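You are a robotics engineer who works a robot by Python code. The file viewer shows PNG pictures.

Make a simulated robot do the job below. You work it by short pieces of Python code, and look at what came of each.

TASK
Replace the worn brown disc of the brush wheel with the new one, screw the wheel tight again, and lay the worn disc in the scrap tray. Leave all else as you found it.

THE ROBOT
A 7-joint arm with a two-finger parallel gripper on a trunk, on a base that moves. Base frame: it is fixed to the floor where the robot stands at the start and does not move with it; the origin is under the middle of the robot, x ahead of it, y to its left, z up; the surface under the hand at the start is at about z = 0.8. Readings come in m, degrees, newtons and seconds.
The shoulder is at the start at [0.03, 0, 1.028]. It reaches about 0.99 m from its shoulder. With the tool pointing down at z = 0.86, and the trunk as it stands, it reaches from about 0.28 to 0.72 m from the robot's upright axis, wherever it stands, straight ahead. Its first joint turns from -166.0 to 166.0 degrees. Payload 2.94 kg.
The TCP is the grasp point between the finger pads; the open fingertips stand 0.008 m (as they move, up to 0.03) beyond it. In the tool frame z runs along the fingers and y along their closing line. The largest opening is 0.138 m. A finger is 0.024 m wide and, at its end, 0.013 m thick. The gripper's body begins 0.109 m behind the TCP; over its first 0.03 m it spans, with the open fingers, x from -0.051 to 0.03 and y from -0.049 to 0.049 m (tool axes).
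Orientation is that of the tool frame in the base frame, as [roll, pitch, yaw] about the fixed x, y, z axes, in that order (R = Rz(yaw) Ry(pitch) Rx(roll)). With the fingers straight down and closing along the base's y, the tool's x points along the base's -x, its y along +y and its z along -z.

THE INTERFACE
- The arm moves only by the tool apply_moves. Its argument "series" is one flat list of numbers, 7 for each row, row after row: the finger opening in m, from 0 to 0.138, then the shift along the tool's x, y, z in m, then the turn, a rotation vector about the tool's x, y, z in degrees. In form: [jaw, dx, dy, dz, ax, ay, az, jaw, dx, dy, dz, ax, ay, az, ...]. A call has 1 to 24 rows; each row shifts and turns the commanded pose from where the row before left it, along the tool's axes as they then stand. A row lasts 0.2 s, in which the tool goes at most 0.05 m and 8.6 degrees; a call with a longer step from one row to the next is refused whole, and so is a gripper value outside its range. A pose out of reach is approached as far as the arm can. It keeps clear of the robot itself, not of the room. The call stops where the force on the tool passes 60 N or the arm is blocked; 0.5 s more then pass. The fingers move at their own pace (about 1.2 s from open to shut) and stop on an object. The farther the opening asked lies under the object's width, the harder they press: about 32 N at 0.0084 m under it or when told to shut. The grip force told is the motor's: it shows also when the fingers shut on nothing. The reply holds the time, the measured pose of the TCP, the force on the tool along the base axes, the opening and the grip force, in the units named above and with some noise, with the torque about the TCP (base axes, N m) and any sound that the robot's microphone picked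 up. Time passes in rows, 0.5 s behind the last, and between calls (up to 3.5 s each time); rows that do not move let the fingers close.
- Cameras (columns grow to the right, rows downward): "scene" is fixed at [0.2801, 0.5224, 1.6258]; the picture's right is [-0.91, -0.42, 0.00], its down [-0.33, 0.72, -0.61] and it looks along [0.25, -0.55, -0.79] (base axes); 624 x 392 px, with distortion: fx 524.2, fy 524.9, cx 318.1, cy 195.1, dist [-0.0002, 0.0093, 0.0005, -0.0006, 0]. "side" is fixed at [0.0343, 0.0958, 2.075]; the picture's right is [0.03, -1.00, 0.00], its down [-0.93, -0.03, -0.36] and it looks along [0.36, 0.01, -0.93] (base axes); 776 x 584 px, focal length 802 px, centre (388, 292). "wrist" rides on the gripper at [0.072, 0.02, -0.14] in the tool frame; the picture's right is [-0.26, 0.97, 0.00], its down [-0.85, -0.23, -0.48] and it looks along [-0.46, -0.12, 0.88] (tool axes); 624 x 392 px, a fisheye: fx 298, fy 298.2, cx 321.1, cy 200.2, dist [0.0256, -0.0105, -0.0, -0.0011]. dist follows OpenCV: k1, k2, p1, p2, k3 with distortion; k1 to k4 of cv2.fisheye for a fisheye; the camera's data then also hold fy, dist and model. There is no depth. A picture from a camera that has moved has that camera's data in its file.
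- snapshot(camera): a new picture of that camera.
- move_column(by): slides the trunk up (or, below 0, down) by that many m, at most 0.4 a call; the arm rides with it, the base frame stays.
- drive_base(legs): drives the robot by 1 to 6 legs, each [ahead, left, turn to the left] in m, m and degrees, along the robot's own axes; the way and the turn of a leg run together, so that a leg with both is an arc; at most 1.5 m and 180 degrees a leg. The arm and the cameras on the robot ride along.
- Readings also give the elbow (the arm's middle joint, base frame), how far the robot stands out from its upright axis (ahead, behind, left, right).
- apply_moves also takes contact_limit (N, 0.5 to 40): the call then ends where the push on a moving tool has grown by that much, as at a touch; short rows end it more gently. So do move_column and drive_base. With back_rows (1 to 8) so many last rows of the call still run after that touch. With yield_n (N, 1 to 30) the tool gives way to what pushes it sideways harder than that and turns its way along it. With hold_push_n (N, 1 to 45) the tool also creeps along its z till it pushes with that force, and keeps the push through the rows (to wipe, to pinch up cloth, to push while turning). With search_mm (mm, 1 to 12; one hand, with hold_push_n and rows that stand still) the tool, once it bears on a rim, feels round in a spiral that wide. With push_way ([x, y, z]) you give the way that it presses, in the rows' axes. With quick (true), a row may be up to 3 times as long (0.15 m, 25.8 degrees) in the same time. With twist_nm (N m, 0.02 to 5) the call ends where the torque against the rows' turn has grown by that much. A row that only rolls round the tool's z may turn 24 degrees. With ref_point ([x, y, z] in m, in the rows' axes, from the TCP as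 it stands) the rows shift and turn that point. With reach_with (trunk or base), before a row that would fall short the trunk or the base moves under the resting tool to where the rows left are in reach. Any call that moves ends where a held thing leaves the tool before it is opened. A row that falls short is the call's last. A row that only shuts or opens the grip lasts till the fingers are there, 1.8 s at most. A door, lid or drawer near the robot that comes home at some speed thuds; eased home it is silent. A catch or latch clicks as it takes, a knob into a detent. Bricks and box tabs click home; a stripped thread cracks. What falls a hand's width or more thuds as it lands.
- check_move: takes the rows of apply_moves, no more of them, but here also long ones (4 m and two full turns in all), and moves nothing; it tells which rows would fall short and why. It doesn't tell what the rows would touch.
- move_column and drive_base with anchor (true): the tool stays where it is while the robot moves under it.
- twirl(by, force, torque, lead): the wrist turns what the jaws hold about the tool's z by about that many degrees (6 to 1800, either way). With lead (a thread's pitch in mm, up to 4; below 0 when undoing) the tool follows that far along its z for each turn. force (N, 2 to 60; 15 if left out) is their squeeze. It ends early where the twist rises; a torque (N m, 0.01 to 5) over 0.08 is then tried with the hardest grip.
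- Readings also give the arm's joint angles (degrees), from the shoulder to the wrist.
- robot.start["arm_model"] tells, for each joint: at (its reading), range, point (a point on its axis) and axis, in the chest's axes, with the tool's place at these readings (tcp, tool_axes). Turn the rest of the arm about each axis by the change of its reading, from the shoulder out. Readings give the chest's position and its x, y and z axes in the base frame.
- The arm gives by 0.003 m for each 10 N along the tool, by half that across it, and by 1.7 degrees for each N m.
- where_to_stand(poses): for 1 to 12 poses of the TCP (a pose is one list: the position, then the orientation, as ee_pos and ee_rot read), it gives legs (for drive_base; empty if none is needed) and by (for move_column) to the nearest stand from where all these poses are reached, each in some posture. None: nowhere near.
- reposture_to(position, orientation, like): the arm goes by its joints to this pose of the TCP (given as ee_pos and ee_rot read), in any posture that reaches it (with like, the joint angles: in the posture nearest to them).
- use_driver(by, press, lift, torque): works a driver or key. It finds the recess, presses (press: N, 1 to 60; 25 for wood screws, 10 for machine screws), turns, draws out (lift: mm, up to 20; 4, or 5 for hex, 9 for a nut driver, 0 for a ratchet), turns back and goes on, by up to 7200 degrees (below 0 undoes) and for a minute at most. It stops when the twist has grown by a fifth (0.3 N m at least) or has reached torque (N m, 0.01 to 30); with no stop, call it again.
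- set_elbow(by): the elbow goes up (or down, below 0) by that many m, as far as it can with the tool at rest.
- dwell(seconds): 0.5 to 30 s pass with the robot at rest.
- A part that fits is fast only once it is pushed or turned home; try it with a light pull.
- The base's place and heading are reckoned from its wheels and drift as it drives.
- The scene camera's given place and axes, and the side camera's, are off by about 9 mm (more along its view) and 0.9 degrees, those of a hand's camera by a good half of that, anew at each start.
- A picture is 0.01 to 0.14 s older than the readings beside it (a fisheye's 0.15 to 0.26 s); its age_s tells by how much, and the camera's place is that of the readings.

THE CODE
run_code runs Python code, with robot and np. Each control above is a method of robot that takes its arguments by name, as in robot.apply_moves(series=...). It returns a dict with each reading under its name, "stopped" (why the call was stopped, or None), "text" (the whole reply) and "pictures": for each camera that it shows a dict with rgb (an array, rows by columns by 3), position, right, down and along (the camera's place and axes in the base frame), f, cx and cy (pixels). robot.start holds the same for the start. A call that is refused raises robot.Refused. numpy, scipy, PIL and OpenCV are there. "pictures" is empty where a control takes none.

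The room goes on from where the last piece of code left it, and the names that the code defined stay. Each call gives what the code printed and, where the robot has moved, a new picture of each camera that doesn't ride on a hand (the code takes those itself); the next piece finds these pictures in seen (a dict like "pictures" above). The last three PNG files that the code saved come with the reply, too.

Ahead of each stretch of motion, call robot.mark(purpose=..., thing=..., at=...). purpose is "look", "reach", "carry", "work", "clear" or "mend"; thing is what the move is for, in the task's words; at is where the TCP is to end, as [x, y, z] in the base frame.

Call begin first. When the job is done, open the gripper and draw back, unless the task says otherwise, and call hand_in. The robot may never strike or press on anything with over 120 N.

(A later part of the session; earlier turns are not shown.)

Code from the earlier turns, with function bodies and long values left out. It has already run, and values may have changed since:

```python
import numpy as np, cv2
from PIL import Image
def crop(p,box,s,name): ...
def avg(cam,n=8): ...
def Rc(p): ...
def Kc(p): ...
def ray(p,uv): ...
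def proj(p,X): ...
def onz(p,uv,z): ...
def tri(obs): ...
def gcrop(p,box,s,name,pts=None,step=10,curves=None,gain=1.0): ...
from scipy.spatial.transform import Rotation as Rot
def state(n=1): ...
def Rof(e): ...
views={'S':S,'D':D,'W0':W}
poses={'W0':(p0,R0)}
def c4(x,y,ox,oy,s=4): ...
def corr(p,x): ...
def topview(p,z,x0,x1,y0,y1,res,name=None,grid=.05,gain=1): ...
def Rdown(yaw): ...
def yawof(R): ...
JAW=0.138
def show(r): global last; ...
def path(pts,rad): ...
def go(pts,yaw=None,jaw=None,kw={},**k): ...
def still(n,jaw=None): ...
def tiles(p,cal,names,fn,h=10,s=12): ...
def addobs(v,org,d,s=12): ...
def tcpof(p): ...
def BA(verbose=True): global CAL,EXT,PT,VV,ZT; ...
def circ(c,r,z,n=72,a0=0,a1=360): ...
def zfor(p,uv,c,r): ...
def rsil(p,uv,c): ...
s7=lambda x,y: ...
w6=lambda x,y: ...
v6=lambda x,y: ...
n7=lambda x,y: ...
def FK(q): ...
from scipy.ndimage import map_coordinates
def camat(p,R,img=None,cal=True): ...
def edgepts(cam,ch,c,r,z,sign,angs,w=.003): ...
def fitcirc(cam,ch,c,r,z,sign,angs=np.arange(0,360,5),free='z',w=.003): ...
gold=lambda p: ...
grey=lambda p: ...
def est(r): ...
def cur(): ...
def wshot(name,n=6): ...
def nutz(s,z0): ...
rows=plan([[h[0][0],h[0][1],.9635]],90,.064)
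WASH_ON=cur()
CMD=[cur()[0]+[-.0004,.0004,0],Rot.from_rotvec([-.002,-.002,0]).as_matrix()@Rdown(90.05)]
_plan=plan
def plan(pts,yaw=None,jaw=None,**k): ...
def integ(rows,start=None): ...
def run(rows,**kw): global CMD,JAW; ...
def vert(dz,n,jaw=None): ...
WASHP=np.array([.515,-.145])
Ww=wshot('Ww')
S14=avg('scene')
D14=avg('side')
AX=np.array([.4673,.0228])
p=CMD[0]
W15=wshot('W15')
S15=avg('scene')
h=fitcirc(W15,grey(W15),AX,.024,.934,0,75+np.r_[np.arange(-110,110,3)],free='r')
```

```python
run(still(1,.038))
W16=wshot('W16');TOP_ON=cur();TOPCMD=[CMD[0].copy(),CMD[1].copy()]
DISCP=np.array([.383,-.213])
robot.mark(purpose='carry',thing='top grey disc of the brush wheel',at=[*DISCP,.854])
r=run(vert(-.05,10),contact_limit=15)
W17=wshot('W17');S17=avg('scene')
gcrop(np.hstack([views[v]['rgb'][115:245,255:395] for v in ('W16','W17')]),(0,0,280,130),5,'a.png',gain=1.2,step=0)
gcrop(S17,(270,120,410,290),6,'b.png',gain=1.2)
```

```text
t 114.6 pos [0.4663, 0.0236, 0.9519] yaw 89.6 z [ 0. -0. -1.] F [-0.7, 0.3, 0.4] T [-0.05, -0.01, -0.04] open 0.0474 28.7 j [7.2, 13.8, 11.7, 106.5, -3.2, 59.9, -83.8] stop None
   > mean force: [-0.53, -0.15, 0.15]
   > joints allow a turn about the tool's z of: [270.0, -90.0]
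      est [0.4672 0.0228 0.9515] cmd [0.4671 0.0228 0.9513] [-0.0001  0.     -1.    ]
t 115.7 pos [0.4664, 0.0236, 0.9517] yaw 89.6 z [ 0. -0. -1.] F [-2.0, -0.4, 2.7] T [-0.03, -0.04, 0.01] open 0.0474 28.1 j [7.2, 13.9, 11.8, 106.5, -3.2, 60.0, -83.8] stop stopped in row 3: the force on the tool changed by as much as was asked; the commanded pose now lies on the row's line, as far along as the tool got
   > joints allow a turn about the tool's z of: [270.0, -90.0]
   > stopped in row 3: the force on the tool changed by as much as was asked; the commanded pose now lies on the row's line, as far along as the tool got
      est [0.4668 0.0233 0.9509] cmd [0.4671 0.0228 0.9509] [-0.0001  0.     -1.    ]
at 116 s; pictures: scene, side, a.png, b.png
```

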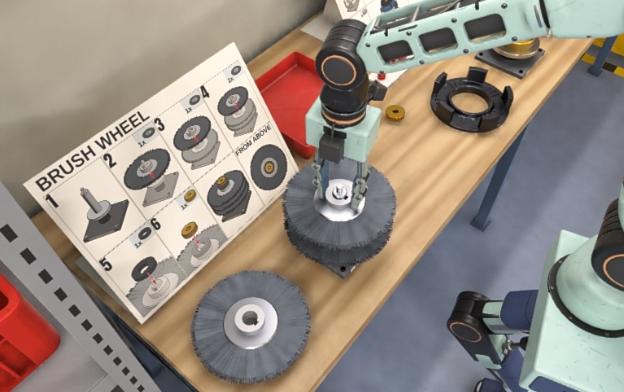

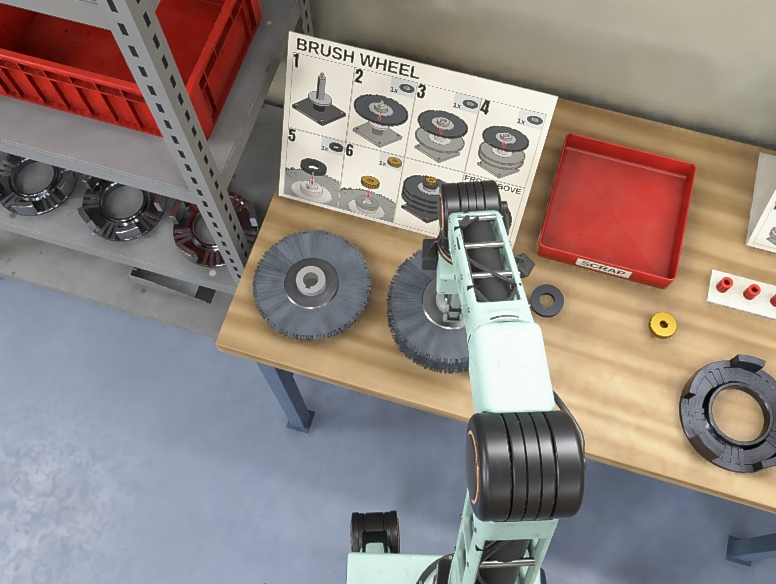

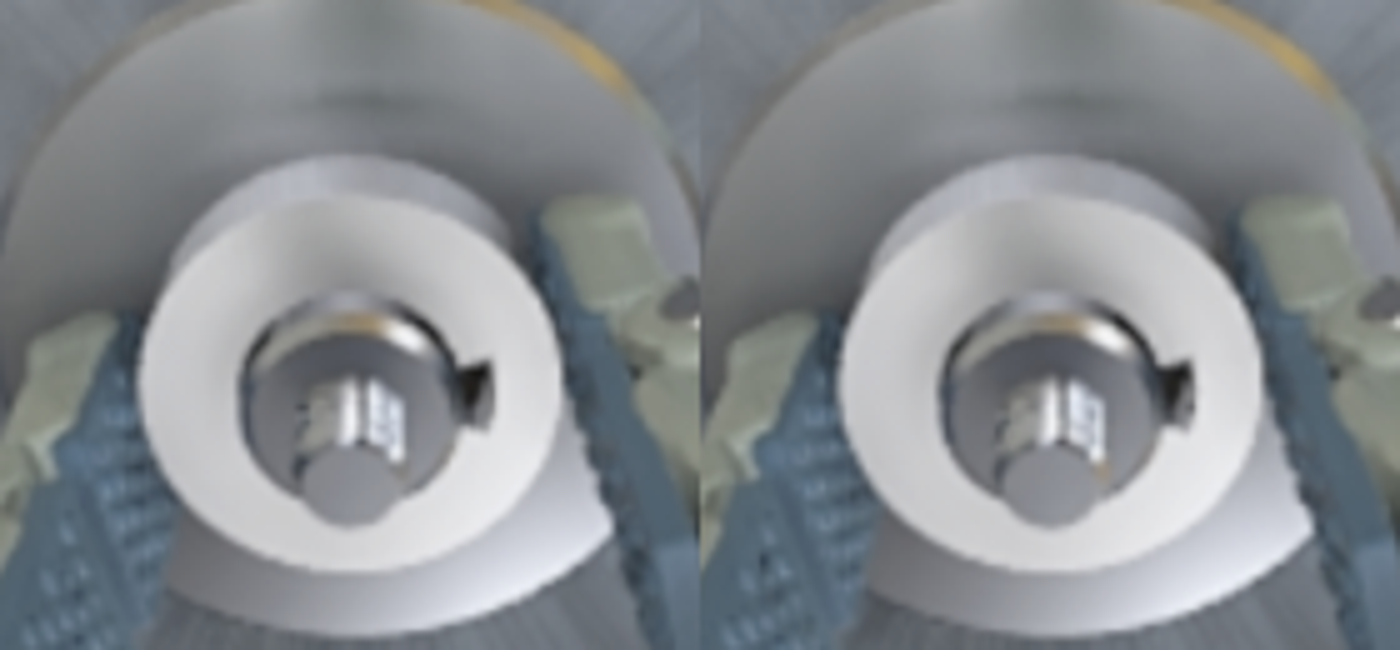

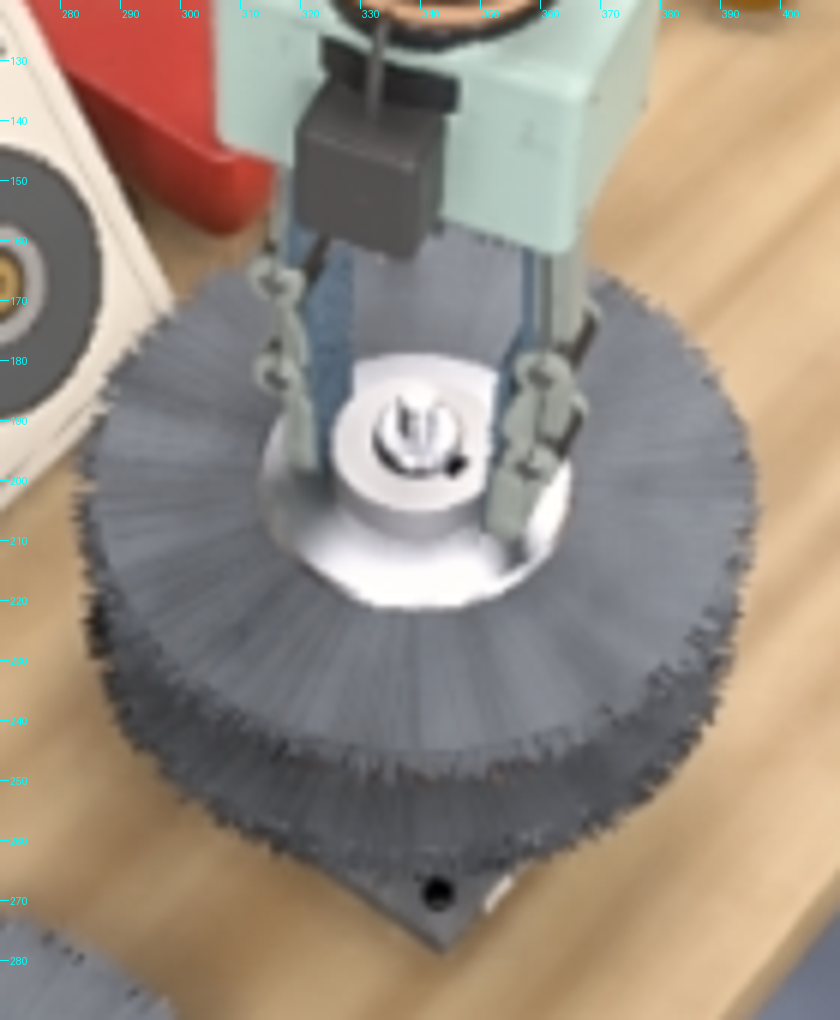

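```python
r=run(vert(+.05,10),contact_limit=15)
W17=wshot('W17');S17=avg('scene')
gcrop(np.hstack([views[v]['rgb'][115:245,255:395] for v in ('W16','W17')]),(0,0,280,130),5,'a.png',gain=1.2,step=0)
gcrop(S17,(270,120,410,290),6,'b.png',gain=1.2)
```

```text
t 118.1 pos [0.4682, 0.0215, 1.0014] yaw 89.6 z [ 0. -0. -1.] F [0.1, 0.3, -3.9] T [-0.04, 0.03, 0.03] open 0.0474 28.9 j [7.5, 11.2, 11.9, 101.3, -2.5, 67.7, -84.5] stop None
   > joints allow a turn about the tool's z of: [260.0, -90.0]
      est [0.4685 0.0219 1.001 ] cmd [0.4671 0.0228 1.0009] [-0.0001  0.     -1.    ]
at 118 s; pictures: scene, side, a.png, b.png
```

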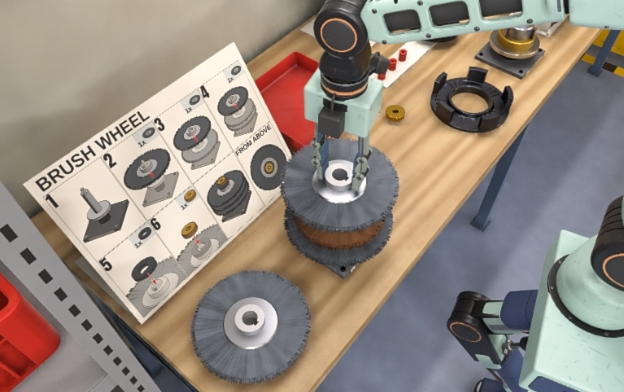

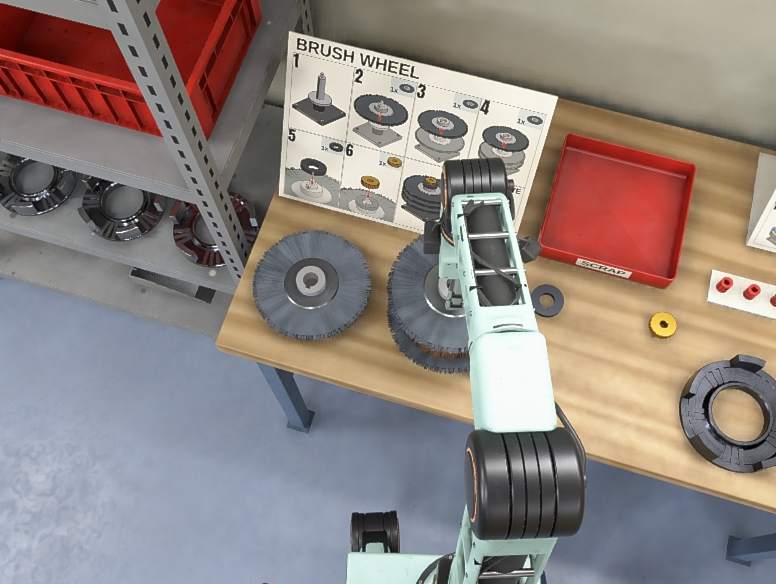

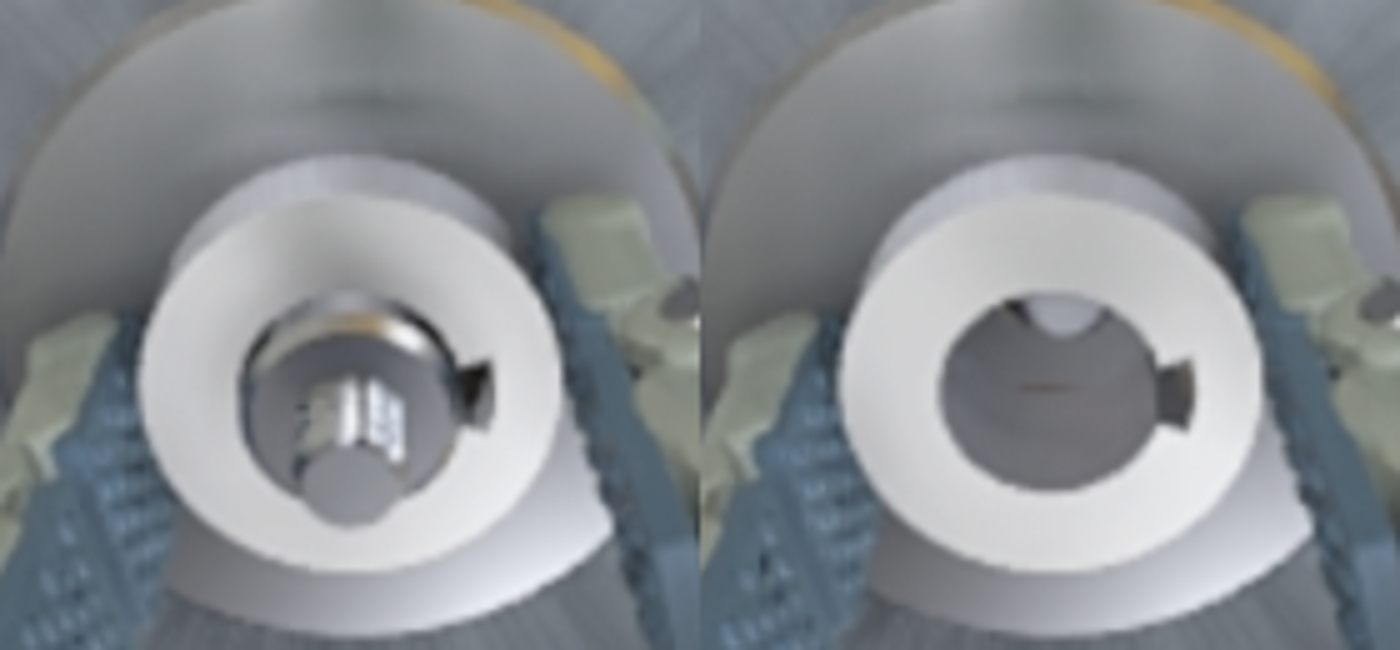

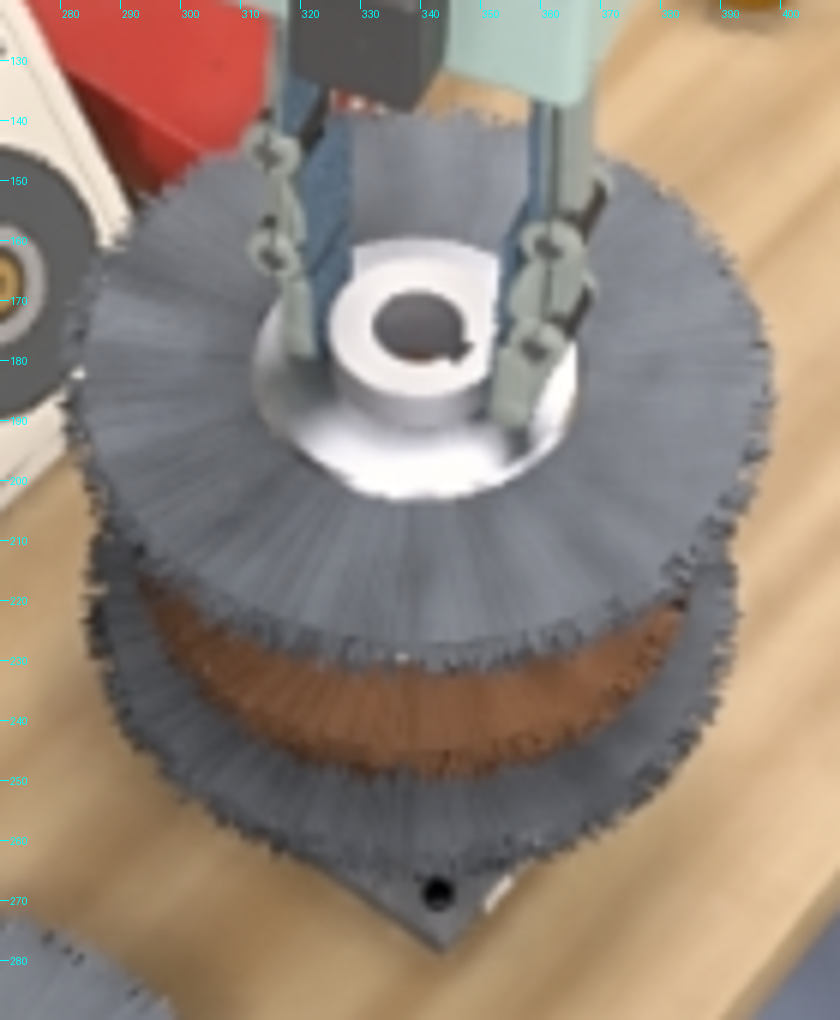

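```python
p=CMD[0]
go([[p[0],p[1],1.05],[*DISCP,1.04],[*DISCP,.864]],90,rad=[.028,.05],step=.04)
r=run(vert(-.024,8),contact_limit=5)
Wd=wshot('Wd');DISCPOSE=cur();DISCCMD=[CMD[0].copy(),CMD[1].copy()]
gcrop(Wd,(0,0,624,392),2,'a.png',step=20)
S18=avg('scene');D18=avg('side')
gcrop(S18,(305,170,375,240),13,'b.png',gain=.9,step=5)
gcrop(D18,(420,270,485,335),14,'c.png',gain=1.,step=5)
```

```text
t 121.3 pos [0.384, -0.214, 0.8641] yaw 90.0 z [-0. -0. -1.] F [1.0, -0.6, -3.3] T [-0.01, 0.0, 0.03] open 0.0474 29.2 j [28.5, 17.7, -3.1, 117.5, 1.4, 44.9, -122.6] stop None
   > joints allow a turn about the tool's z of: [350.0, -110.0]
      est [ 0.3833 -0.2138  0.8637] cmd [ 0.3831 -0.2133  0.8639] [-0.      0.0001 -1.    ]
t 123.2 pos [0.3833, -0.2132, 0.8429] yaw 90.0 z [-0. -0. -1.] F [-0.5, -0.1, 1.5] T [0.03, 0.08, 0.0] open 0.0474 29.1 j [28.8, 20.2, -2.9, 118.5, 1.6, 41.3, -122.8] stop None
   > joints allow a turn about the tool's z of: [350.0, -100.0]
      est [ 0.3832 -0.2141  0.8416] cmd [ 0.3831 -0.2133  0.8399] [-0.      0.0001 -1.    ]
at 123 s; pictures: scene, side, a.png, b.png, c.png
```

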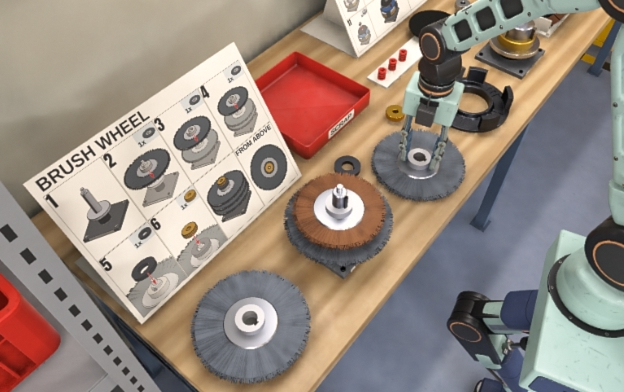

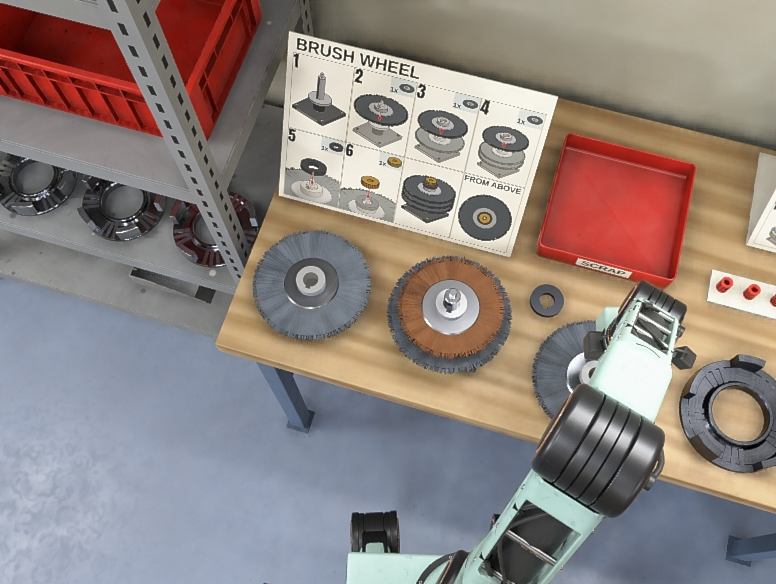

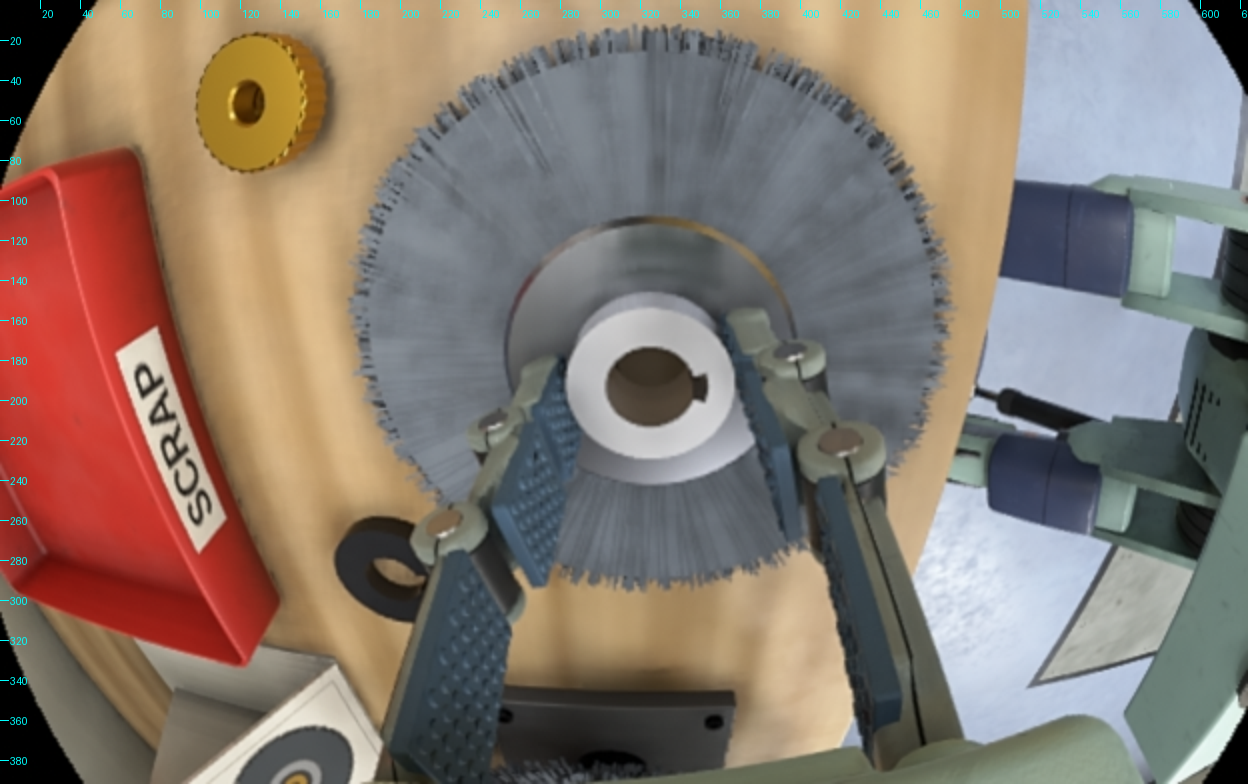

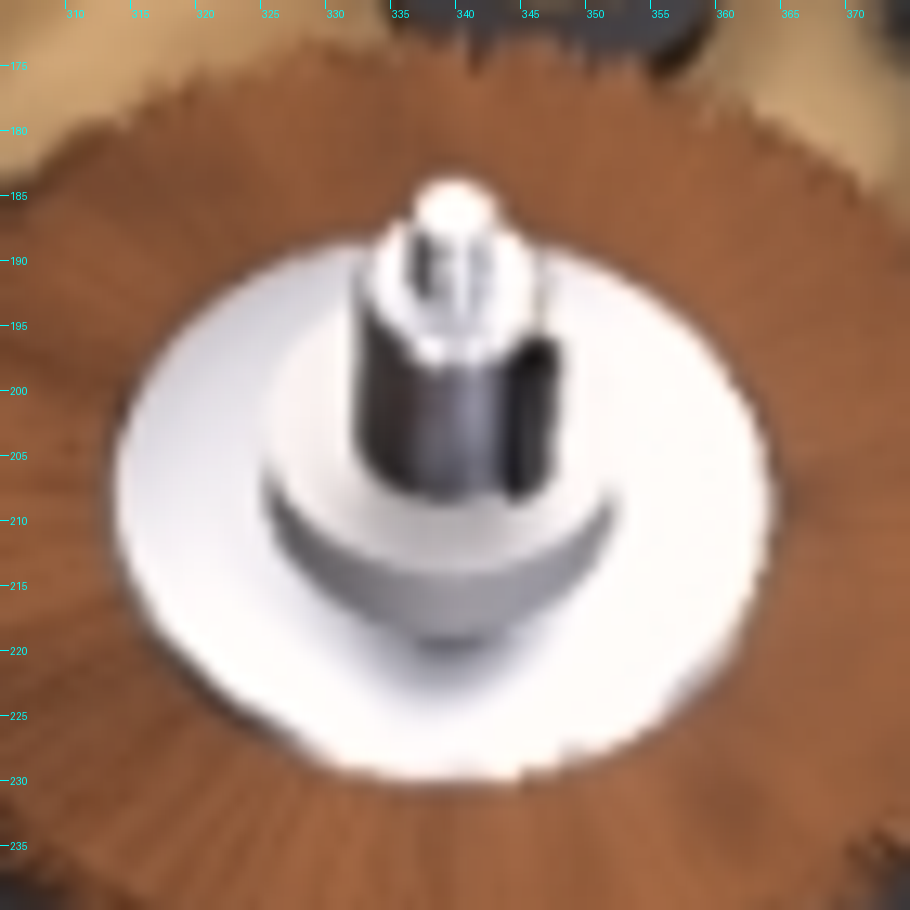

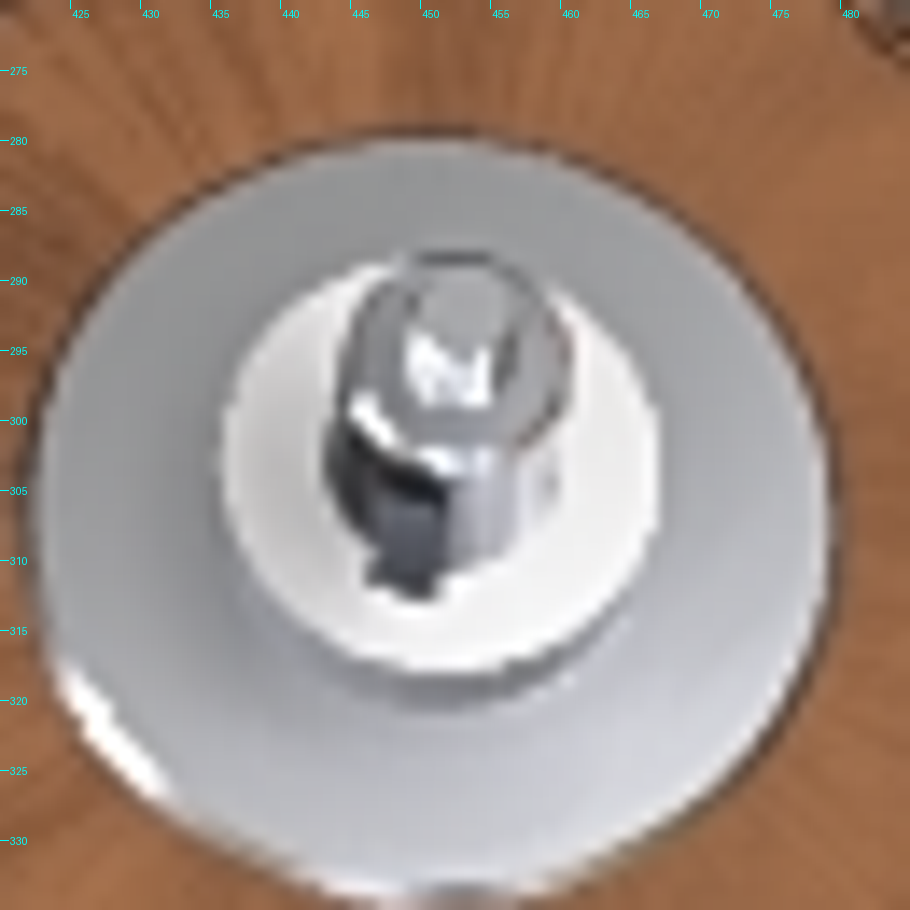

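```python
print(zfor(VV['S'],(339.2,214),AX,.024),zfor(VV['S'],(339.4,205.1),AX,.024))
robot.mark(purpose='clear',thing='top grey disc of the brush wheel',at=[*DISCP,.842])
run(still(1,.068))
Wd2=wshot('Wd2')
robot.mark(purpose='reach',thing='worn brown disc',at=[*AX,.9255])
p=CMD[0]
go([[p[0],p[1],1.015],[*AX,1.015],[*AX,.9255]],90,.068,rad=[.08,.025],step=.045)
W19=wshot('W19');print(cur())
h=fitcirc(W19,grey(W19),AX,.024,.908,0,75+np.r_[np.arange(-110,-50,3),np.arange(50,110,3)],free='r');print(h[:4])
gcrop(W19,(250,110,400,290),6,'a.png',gain=1.2,curves=[h[4]])
topview(W19,.908,AX[0]-.035,AX[0]+.035,AX[1]-.035,AX[1]+.035,.00007,'c.png',grid=0,gain=1.2);
```

```text
0.907039140560188 0.9327061076683917
t 124.4 pos [0.3833, -0.2132, 0.843] yaw 90.0 z [-0. -0. -1.] F [0.4, 0.0, 0.4] T [0.04, -0.01, -0.01] open 0.0688 0.0 j [28.8, 20.2, -2.9, 118.5, 1.5, 41.4, -122.7] stop None
   > mean force: [-0.33, 0.1, -0.71]
   > joints allow a turn about the tool's z of: [350.0, -100.0]
      est [ 0.3828 -0.2141  0.8416] cmd [ 0.3831 -0.2133  0.8399] [-0.      0.0001 -1.    ]
t 127.4 pos [0.4679, 0.0225, 0.9241] yaw 90.0 z [-0.0017 -0.     -1.    ] F [0.0, 0.0, -0.5] T [0.01, 0.0, -0.03] open 0.0688 0.2 j [6.5, 16.0, 11.1, 108.5, -3.6, 56.0, -83.9] stop None
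   > joints allow a turn about the tool's z of: [270.0, -140.0]
      est [0.4678 0.023  0.9237] cmd [0.4675 0.0229 0.9249] [-0.0005  0.0001 -1.    ]
(array([0.4678, 0.023 , 0.9237]), array([[ 0.0009, -1.    , -0.0023],
       [-1.    , -0.0009,  0.0004],
       [-0.0004,  0.0023, -1.    ]]))
(array([0.4669, 0.0211]), np.float64(0.02367679405690522), 0.908, np.float64(6.777112790262024e-05))
at 127 s; pictures: scene, side, a.png, c.png
```

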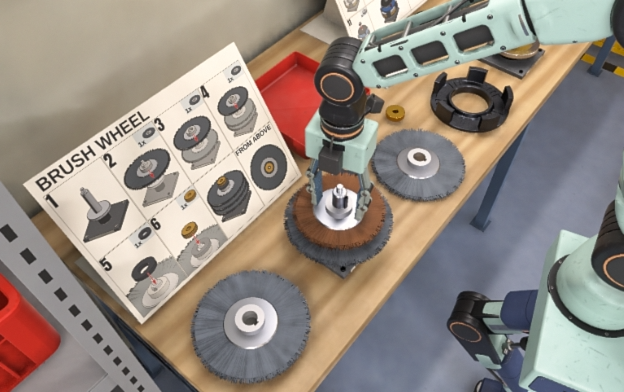

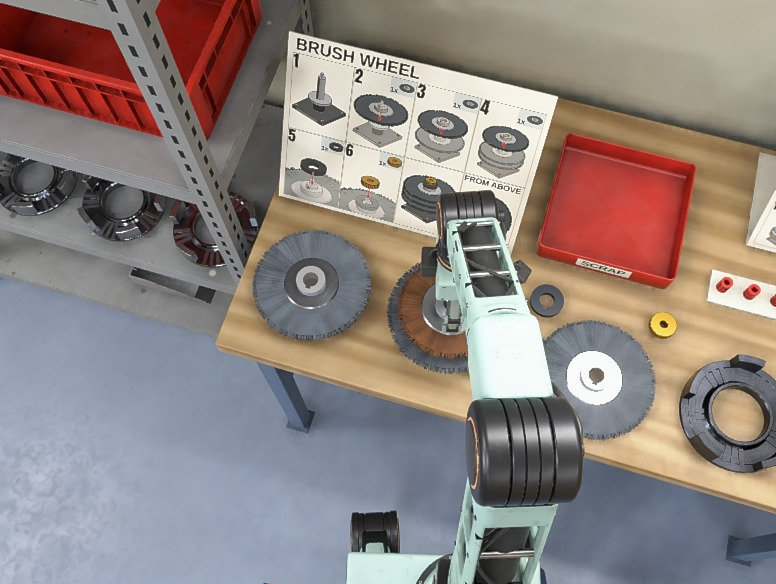

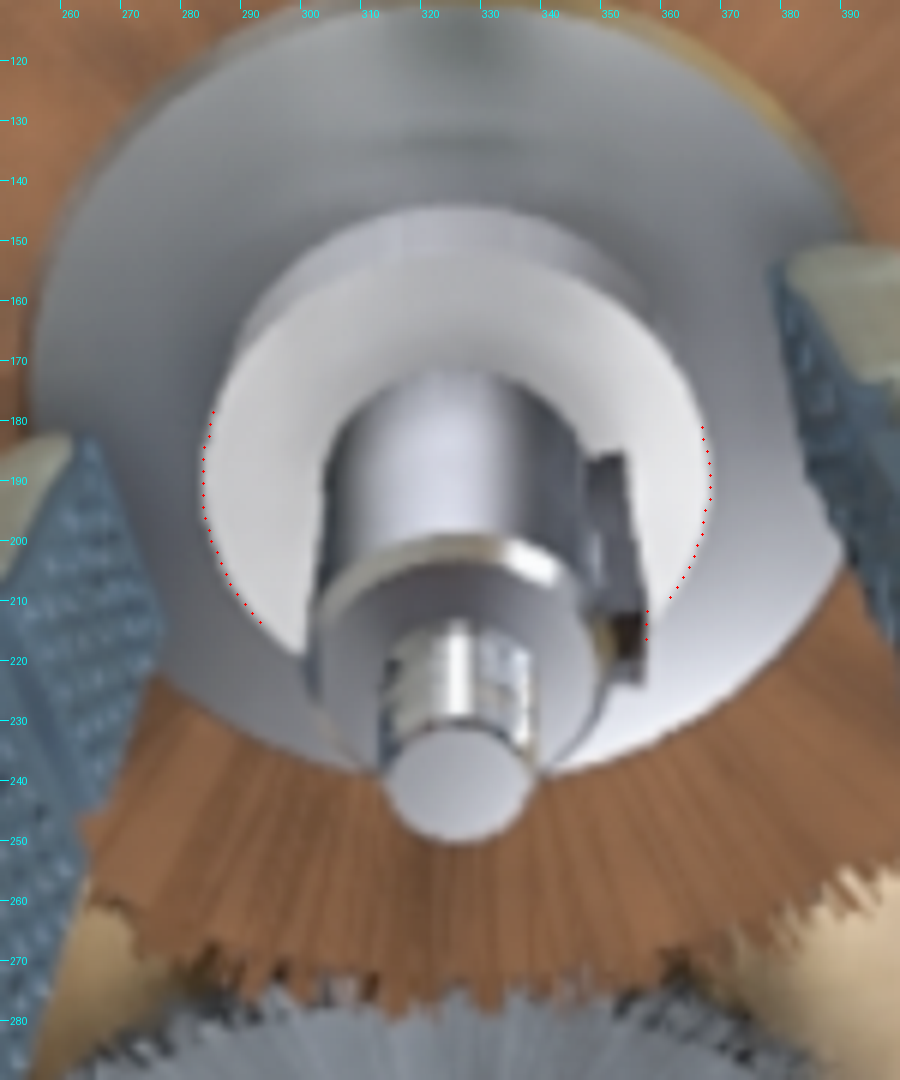

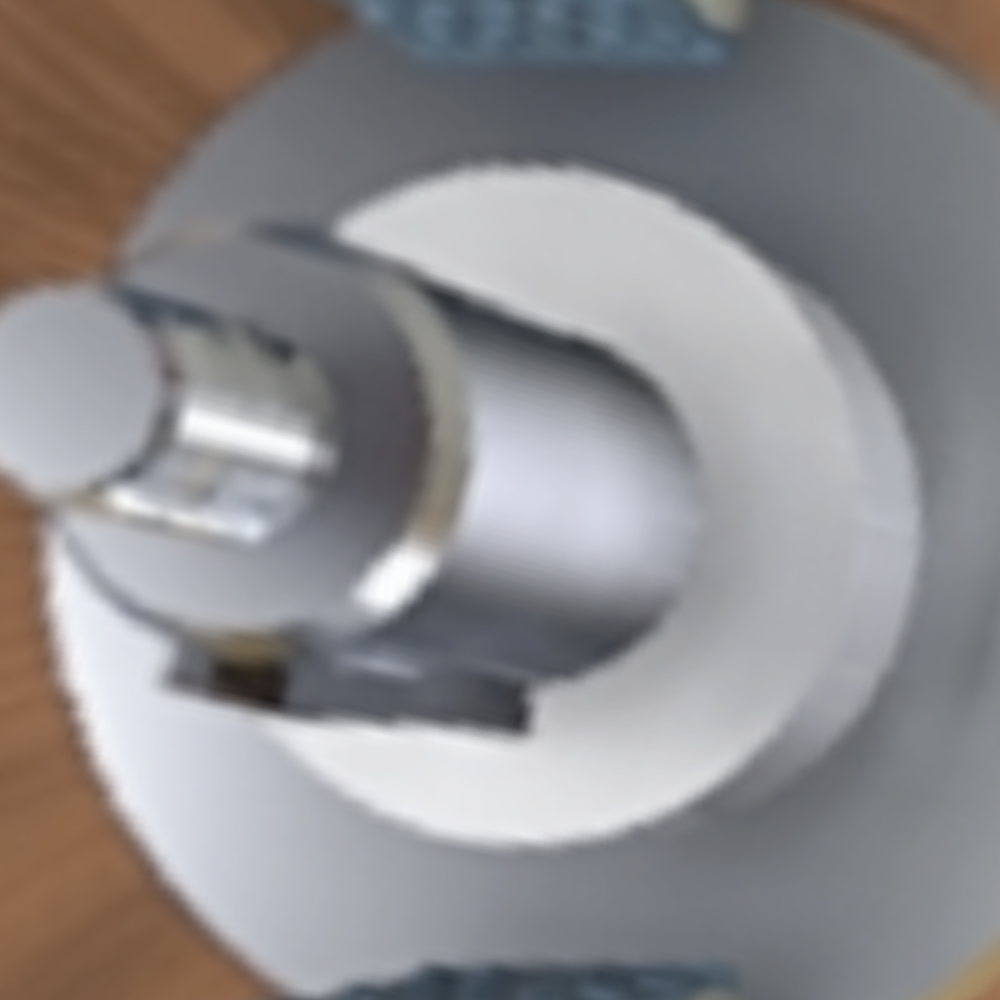

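```python
run(still(1,.038))
W20=wshot('W20');MID_ON=cur()
TRAYP=np.array([.672,-.2637])
robot.mark(purpose='carry',thing='worn brown disc',at=[*TRAYP,.846])
r=run(vert(+.07,14),contact_limit=15)
W21=wshot('W21')
p=CMD[0]
rows=plan([[p[0],p[1],1.05],[.53,-.2,1.05],[*TRAYP,.98],[*TRAYP,.84]],90,rad=[.03,.08,.05],step=.045)
print(len(rows),robot.check_move(series=rows.ravel().tolist())['text'])
gcrop(np.hstack([views[v]['rgb'][115:245,255:395] for v in ('W20','W21')]),(0,0,280,130),5,'a.png',gain=1.2,step=0)
```

```text
t 128.2 pos [0.4664, 0.0216, 0.9263] yaw 90.0 z [-0.0017 -0.     -1.    ] F [-2.1, -1.3, 2.4] T [0.03, 0.06, -0.01] open 0.0476 29.3 j [6.6, 15.7, 11.1, 108.5, -3.6, 56.1, -84.0] stop None
   > mean force: [-0.7, -0.15, 0.78]
   > joints allow a turn about the tool's z of: [270.0, -140.0]
      est [0.4674 0.0221 0.926 ] cmd [0.4675 0.0229 0.9249] [-0.0005  0.0001 -1.    ]
t 131.4 pos [0.4678, 0.0234, 0.997] yaw 90.0 z [-0. -0. -1.] F [-0.3, 1.4, -3.7] T [0.04, 0.0, -0.04] open 0.0476 28.7 j [7.0, 11.4, 11.4, 101.9, -2.4, 66.9, -85.0] stop None
   > joints allow a turn about the tool's z of: [260.0, -90.0]
      est [0.4682 0.023  0.9961] cmd [0.4677 0.0229 0.9953] [-0.0003  0.0001 -1.    ]
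15 would fall short: row 11 (row 11: the arm is stretched; short by 0.012 m and 0.0 degrees; another posture of the arm reaches the last pose; with reach_with the robot looks for a place from which the rows are in reach)
at 131 s; pictures: scene, side, a.png
```

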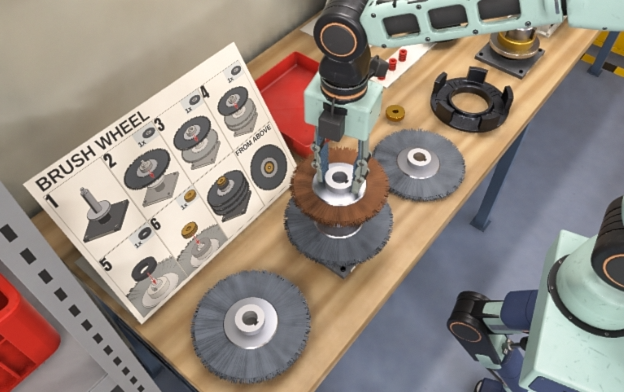

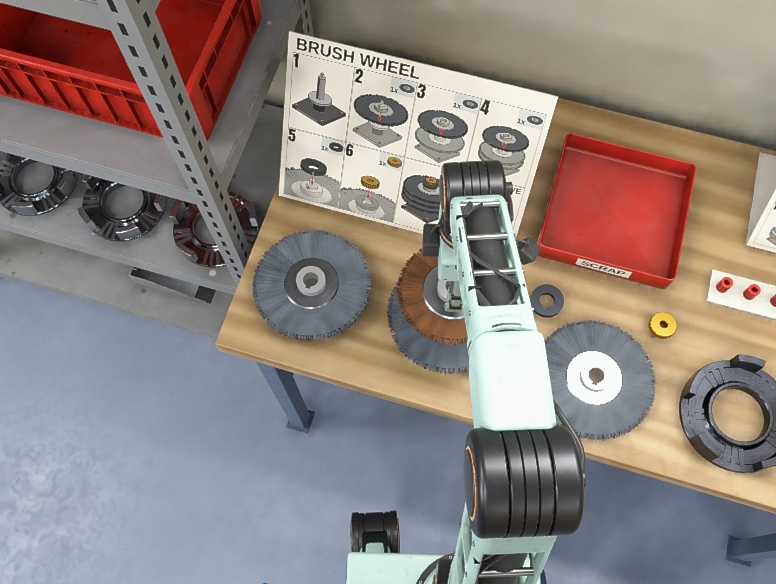

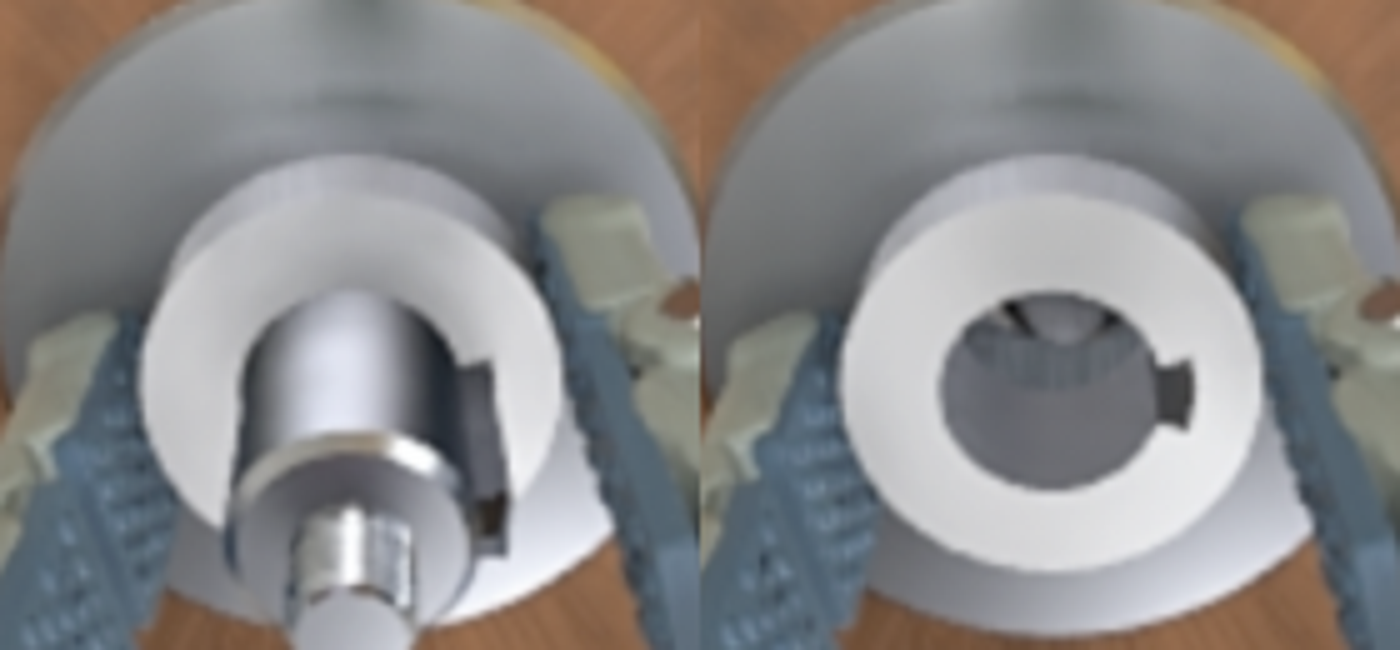

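```python
TRAYP=np.array([.670,-.2632])
p=CMD[0]
wp=[[p[0],p[1],1.045],[.52,-.17,1.03],[.625,-.25,.935],[*TRAYP,.90]]
rows=plan(wp+[[*TRAYP,.838]],90,rad=[.025,.08,.05,.02],step=.04)
t=robot.check_move(series=rows.ravel().tolist())['text'];print(len(rows),t);print(integ(rows)[2])
if 'every row' in t:
    go(wp+[[*TRAYP,.855]],90,rad=[.025,.08,.05,.02],step=.04)
    r=run(vert(-.018,6),contact_limit=4)
    Wt=wshot('Wt');gcrop(Wt,(0,0,624,392),2,'a.png',step=20)
```

```text
16 every row is in reach
[[ 0.4677  0.0229  0.9953]
 [ 0.4677  0.0229  1.0028]
 [ 0.4678  0.0226  1.0253]
 [ 0.4751 -0.0042  1.0429]
 [ 0.4849 -0.0404  1.0401]
 [ 0.4947 -0.0766  1.0373]
 [ 0.5051 -0.1125  1.0337]
 [ 0.5195 -0.1461  1.0255]
 [ 0.5381 -0.1757  1.0119]
 [ 0.5602 -0.1997  0.9935]
 [ 0.5842 -0.2189  0.9719]
 [ 0.6088 -0.2369  0.9499]
 [ 0.635  -0.2519  0.9275]
 [ 0.6625 -0.261   0.9039]
 [ 0.67   -0.2632  0.8681]
 [ 0.67   -0.2632  0.8455]
 [ 0.67   -0.2632  0.838 ]]
t 134.9 pos [0.6711, -0.2643, 0.8577] yaw 90.0 z [-0. -0. -1.] F [0.1, 0.2, -3.8] T [0.03, 0.0, 0.02] open 0.0476 29.2 j [23.3, 65.5, 3.4, 32.9, -3.1, 81.7, -111.6] stop None
   > joints allow a turn about the tool's z of: [290.0, -60.0]
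      est [ 0.6709 -0.2636  0.8567] cmd [ 0.6703 -0.2634  0.8556] [-0.0001  0.0001 -1.    ]
t 136.5 pos [0.6701, -0.2634, 0.8467] yaw 90.0 z [-0. -0. -1.] F [0.0, 0.0, -1.5] T [0.01, -0.04, 0.0] open 0.0476 28.8 j [23.4, 65.5, 3.5, 34.6, -3.2, 80.0, -111.5] stop stopped in row 6: the force on the tool changed by as much as was asked; the commanded pose now lies on the row's line, as far along as the tool got
   > joints allow a turn about the tool's z of: [290.0, -60.0]
   > stopped in row 6: the force on the tool changed by as much as was asked; the commanded pose now lies on the row's line, as far along as the tool got
      est [ 0.6701 -0.2633  0.8462] cmd [ 0.6703 -0.2634  0.8462] [-0.0001  0.0001 -1.    ]
at 137 s; pictures: scene, side, a.png
```

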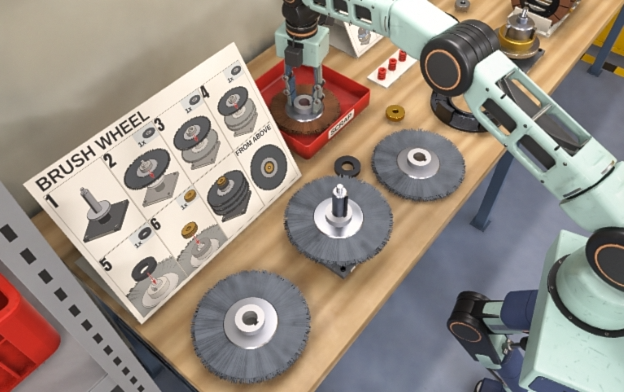

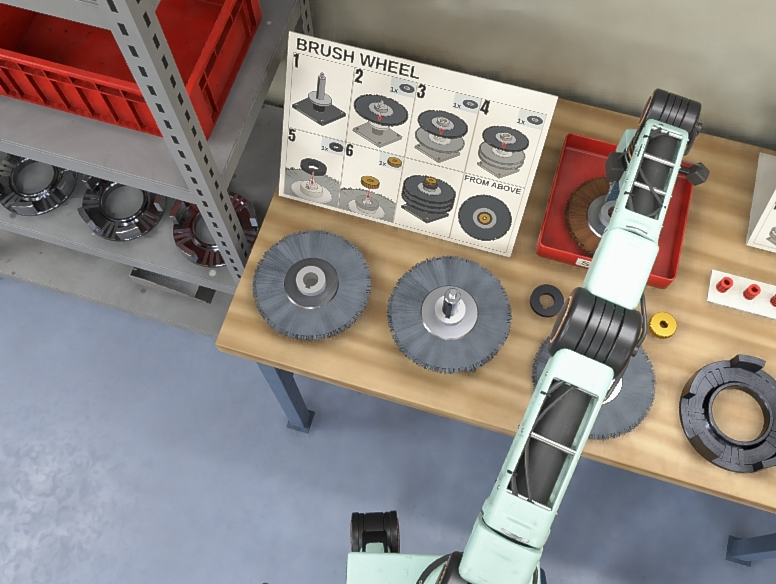

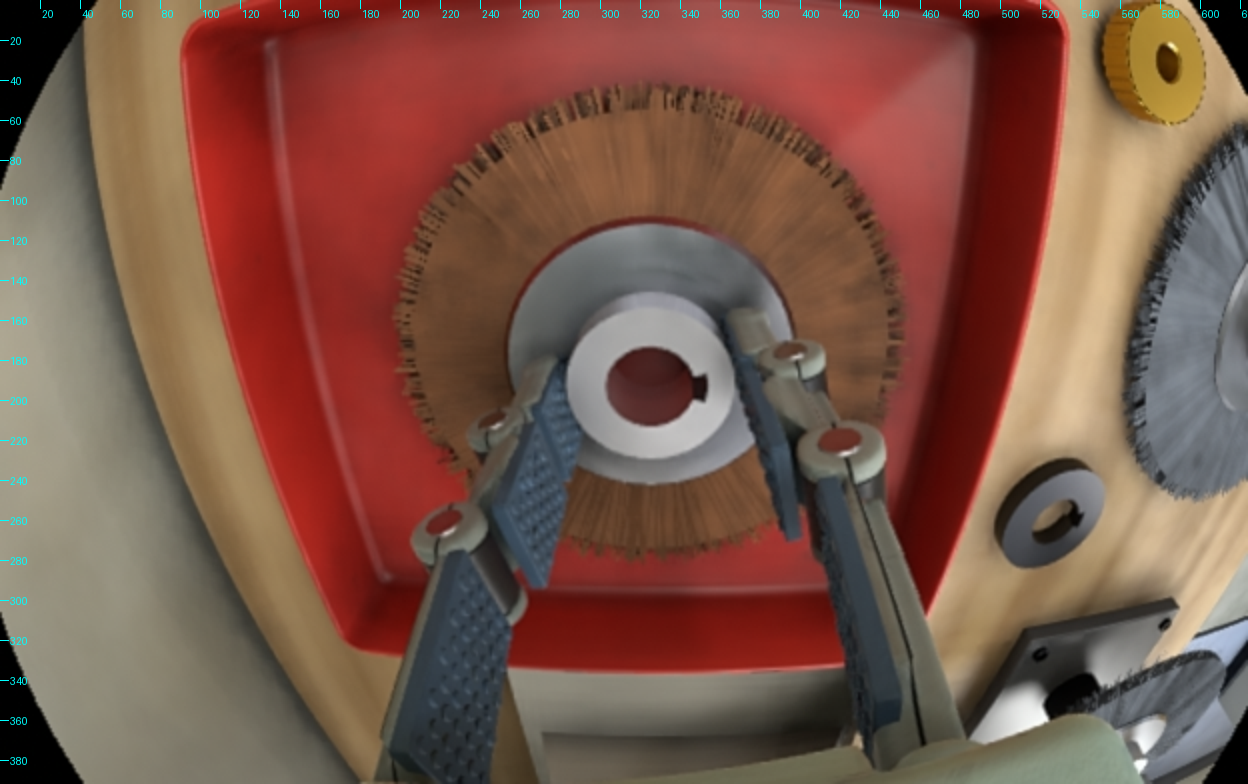

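```python
def keyang(cam,c,z,r=.0143,guess=160,span=45):
    a=np.arange(guess-span,guess+span,.25);v=0
    for rr in (r-.0005,r,r+.0005):
        u=proj(cam,np.c_[c[0]+rr*np.cos(np.radians(a)),c[1]+rr*np.sin(np.radians(a)),np.full(len(a),z)])
        v=v+map_coordinates(grey(cam),[u[:,1]-.5,u[:,0]-.5],order=3,prefilter=False)
    g=np.gradient(v);a0,a1=a[g.argmin()],a[g.argmax()];return (a0+a1)/2,a1-a0
NH=PT['newhub'];ims=[]
for v in ['S','D','W1','W2','W3']:
    cam=VV[v];f=fitcirc(cam,grey(cam),NH[:2],.0126,NH[2],1,np.arange(-160,120,5),free='r');print(v,f[:4],keyang(cam,f[0],NH[2]))
    ims.append(topview(cam,NH[2],NH[0]-.03,NH[0]+.03,NH[1]-.03,NH[1]+.03,.0002))
Image.fromarray(np.hstack(ims)).save('a.png')
def inhand(v,d=.0173):
    cam=camat(np.zeros(3),Rdown(90),views[v]);f=fitcirc(cam,grey(cam),[0,0],.0126,-d,1,np.arange(-160,130,4),free='r')
    o=fitcirc(cam,grey(cam),f[0],.024,-d,-1,75+np.arange(-110,110,3),free='r',w=.0015)
    return f[0],round(f[1],5),o[0],round(o[1],5),keyang(cam,f[0],-d)
for v in ['W17','Wd','Wd2','W21','Wt']: print(v,inhand(v),round(yawof(poses[v][1]),2))
```

```text
S (array([0.5275, 0.2509]), np.float64(0.012545928652020016), np.float64(0.8384485731171664), np.float64(6.865197116096705e-05)) (np.float64(165.375), np.float64(32.25))
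D (array([0.5275, 0.251 ]), np.float64(0.012592241786371729), np.float64(0.8384485731171664), np.float64(7.367089144302841e-05)) (np.float64(164.75), np.float64(30.5))
W1 (array([0.5282, 0.251 ]), np.float64(0.012602234374279387), np.float64(0.8384485731171664), np.float64(6.718060401998509e-05)) (np.float64(164.125), np.float64(30.25))
W2 (array([0.5278, 0.251 ]), np.float64(0.012631074038688428), np.float64(0.8384485731171664), np.float64(7.22215206055369e-05)) (np.float64(164.5), np.float64(30.5))
W3 (array([0.5279, 0.2511]), np.float64(0.012242522100288023), np.float64(0.8384485731171664), np.float64(0.00015602000942288238)) (np.float64(167.875), np.float64(30.25))
W17 (array([ 0.0001, -0.0001]), np.float64(0.01268), array([ 0.0001, -0.0001]), np.float64(0.02406), (np.float64(165.625), np.float64(31.75))) 89.61
Wd (array([ 0.0001, -0.0001]), np.float64(0.01264), array([ 0.0001, -0.0002]), np.float64(0.02405), (np.float64(165.625), np.float64(31.75))) 90.04
Wd2 (array([-0., -0.]), np.float64(0.01263), array([ 0., -0.]), np.float64(0.02397), (np.float64(165.75), np.float64(31.5))) 90.03
W21 (array([ 0.    , -0.0002]), np.float64(0.01263), array([ 0.0001, -0.0002]), np.float64(0.02397), (np.float64(165.375), np.float64(31.75))) 90.06
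Wt (array([ 0.0001, -0.0002]), np.float64(0.01258), array([ 0.    , -0.0001]), np.float64(0.02394), (np.float64(165.25), np.float64(31.5))) 90.06
at 137 s; pictures: a.png
```

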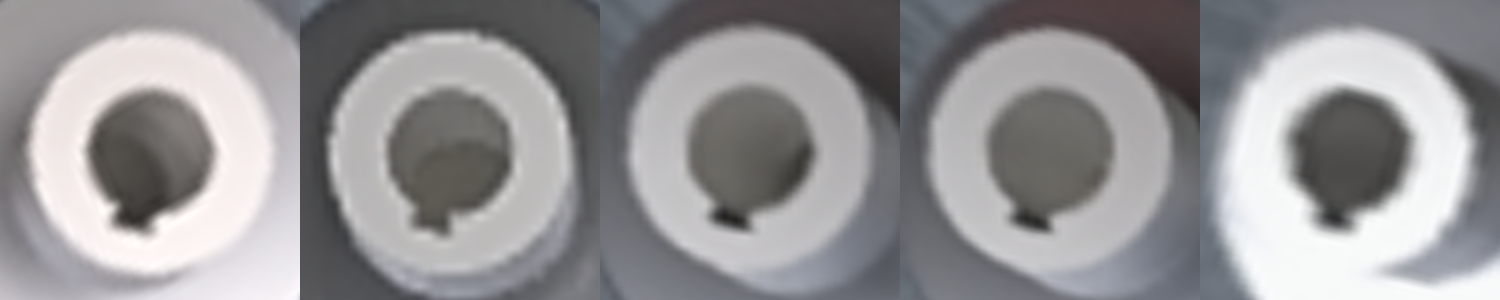

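```python
d1=ray(VV['D'],(216,175))[:2];d2=ray(VV['S'],(100,310))[:2]
t=np.linalg.solve(np.c_[d1,-d2],VV['S']['position'][:2]-VV['D']['position'][:2]);post=VV['D']['position'][:2]+t[0]*d1;print('post',post)
assert np.linalg.norm(post-NH[:2])>.17
robot.mark(purpose='clear',thing='worn brown disc',at=[*TRAYP,.846])
run(still(1,.068))
robot.mark(purpose='reach',thing='new disc',at=[NH[0],NH[1],.8555])
p=CMD[0]
rows=plan([[p[0],p[1],.905],[.545,-.17,1.015],[.53,.05,1.02],[NH[0],NH[1],.99],[NH[0],NH[1],.8555]],90,.068,rad=[.025,.07,.08,.07],step=.045)
t=robot.check_move(series=rows.ravel().tolist())['text'];print(len(rows),t)
assert 'every row' in t
run(rows)
W22=wshot('W22');print(inhand('W22'))
gcrop(W22,(0,0,624,392),2,'a.png',step=20)
```

```text
post [0.6364 0.3895]
t 137.3 pos [0.6702, -0.2634, 0.8468] yaw 90.0 z [-0. -0. -1.] F [0.5, 0.3, 0.6] T [0.01, 0.01, -0.01] open 0.0685 0.1 j [23.4, 65.6, 3.5, 34.4, -3.2, 80.0, -111.5] stop None
   > mean force: [-0.07, -0.12, -0.33]
   > joints allow a turn about the tool's z of: [290.0, -60.0]
      est [ 0.6705 -0.2635  0.8462] cmd [ 0.6703 -0.2634  0.8462] [-0.0001  0.0001 -1.    ]
20 every row is in reach
t 141.8 pos [0.5248, 0.251, 0.8555] yaw 90.0 z [-0. -0. -1.] F [-1.3, -1.4, 5.7] T [-0.08, 0.05, -0.01] open 0.0685 0.8 j [-17.1, 38.3, 14.4, 86.1, -10.5, 57.0, -55.9] stop None
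   > joints allow a turn about the tool's z of: [270.0, -150.0]
      est [0.5256 0.2517 0.8548] cmd [0.5272 0.2513 0.8553] [-0.0002  0.0001 -1.    ]
(array([ 0.0016, -0.001 ]), np.float64(0.0128), array([ 0.0016, -0.0012]), np.float64(0.02427), (np.float64(165.125), np.float64(32.75)))
at 142 s; pictures: scene, side, a.png
```

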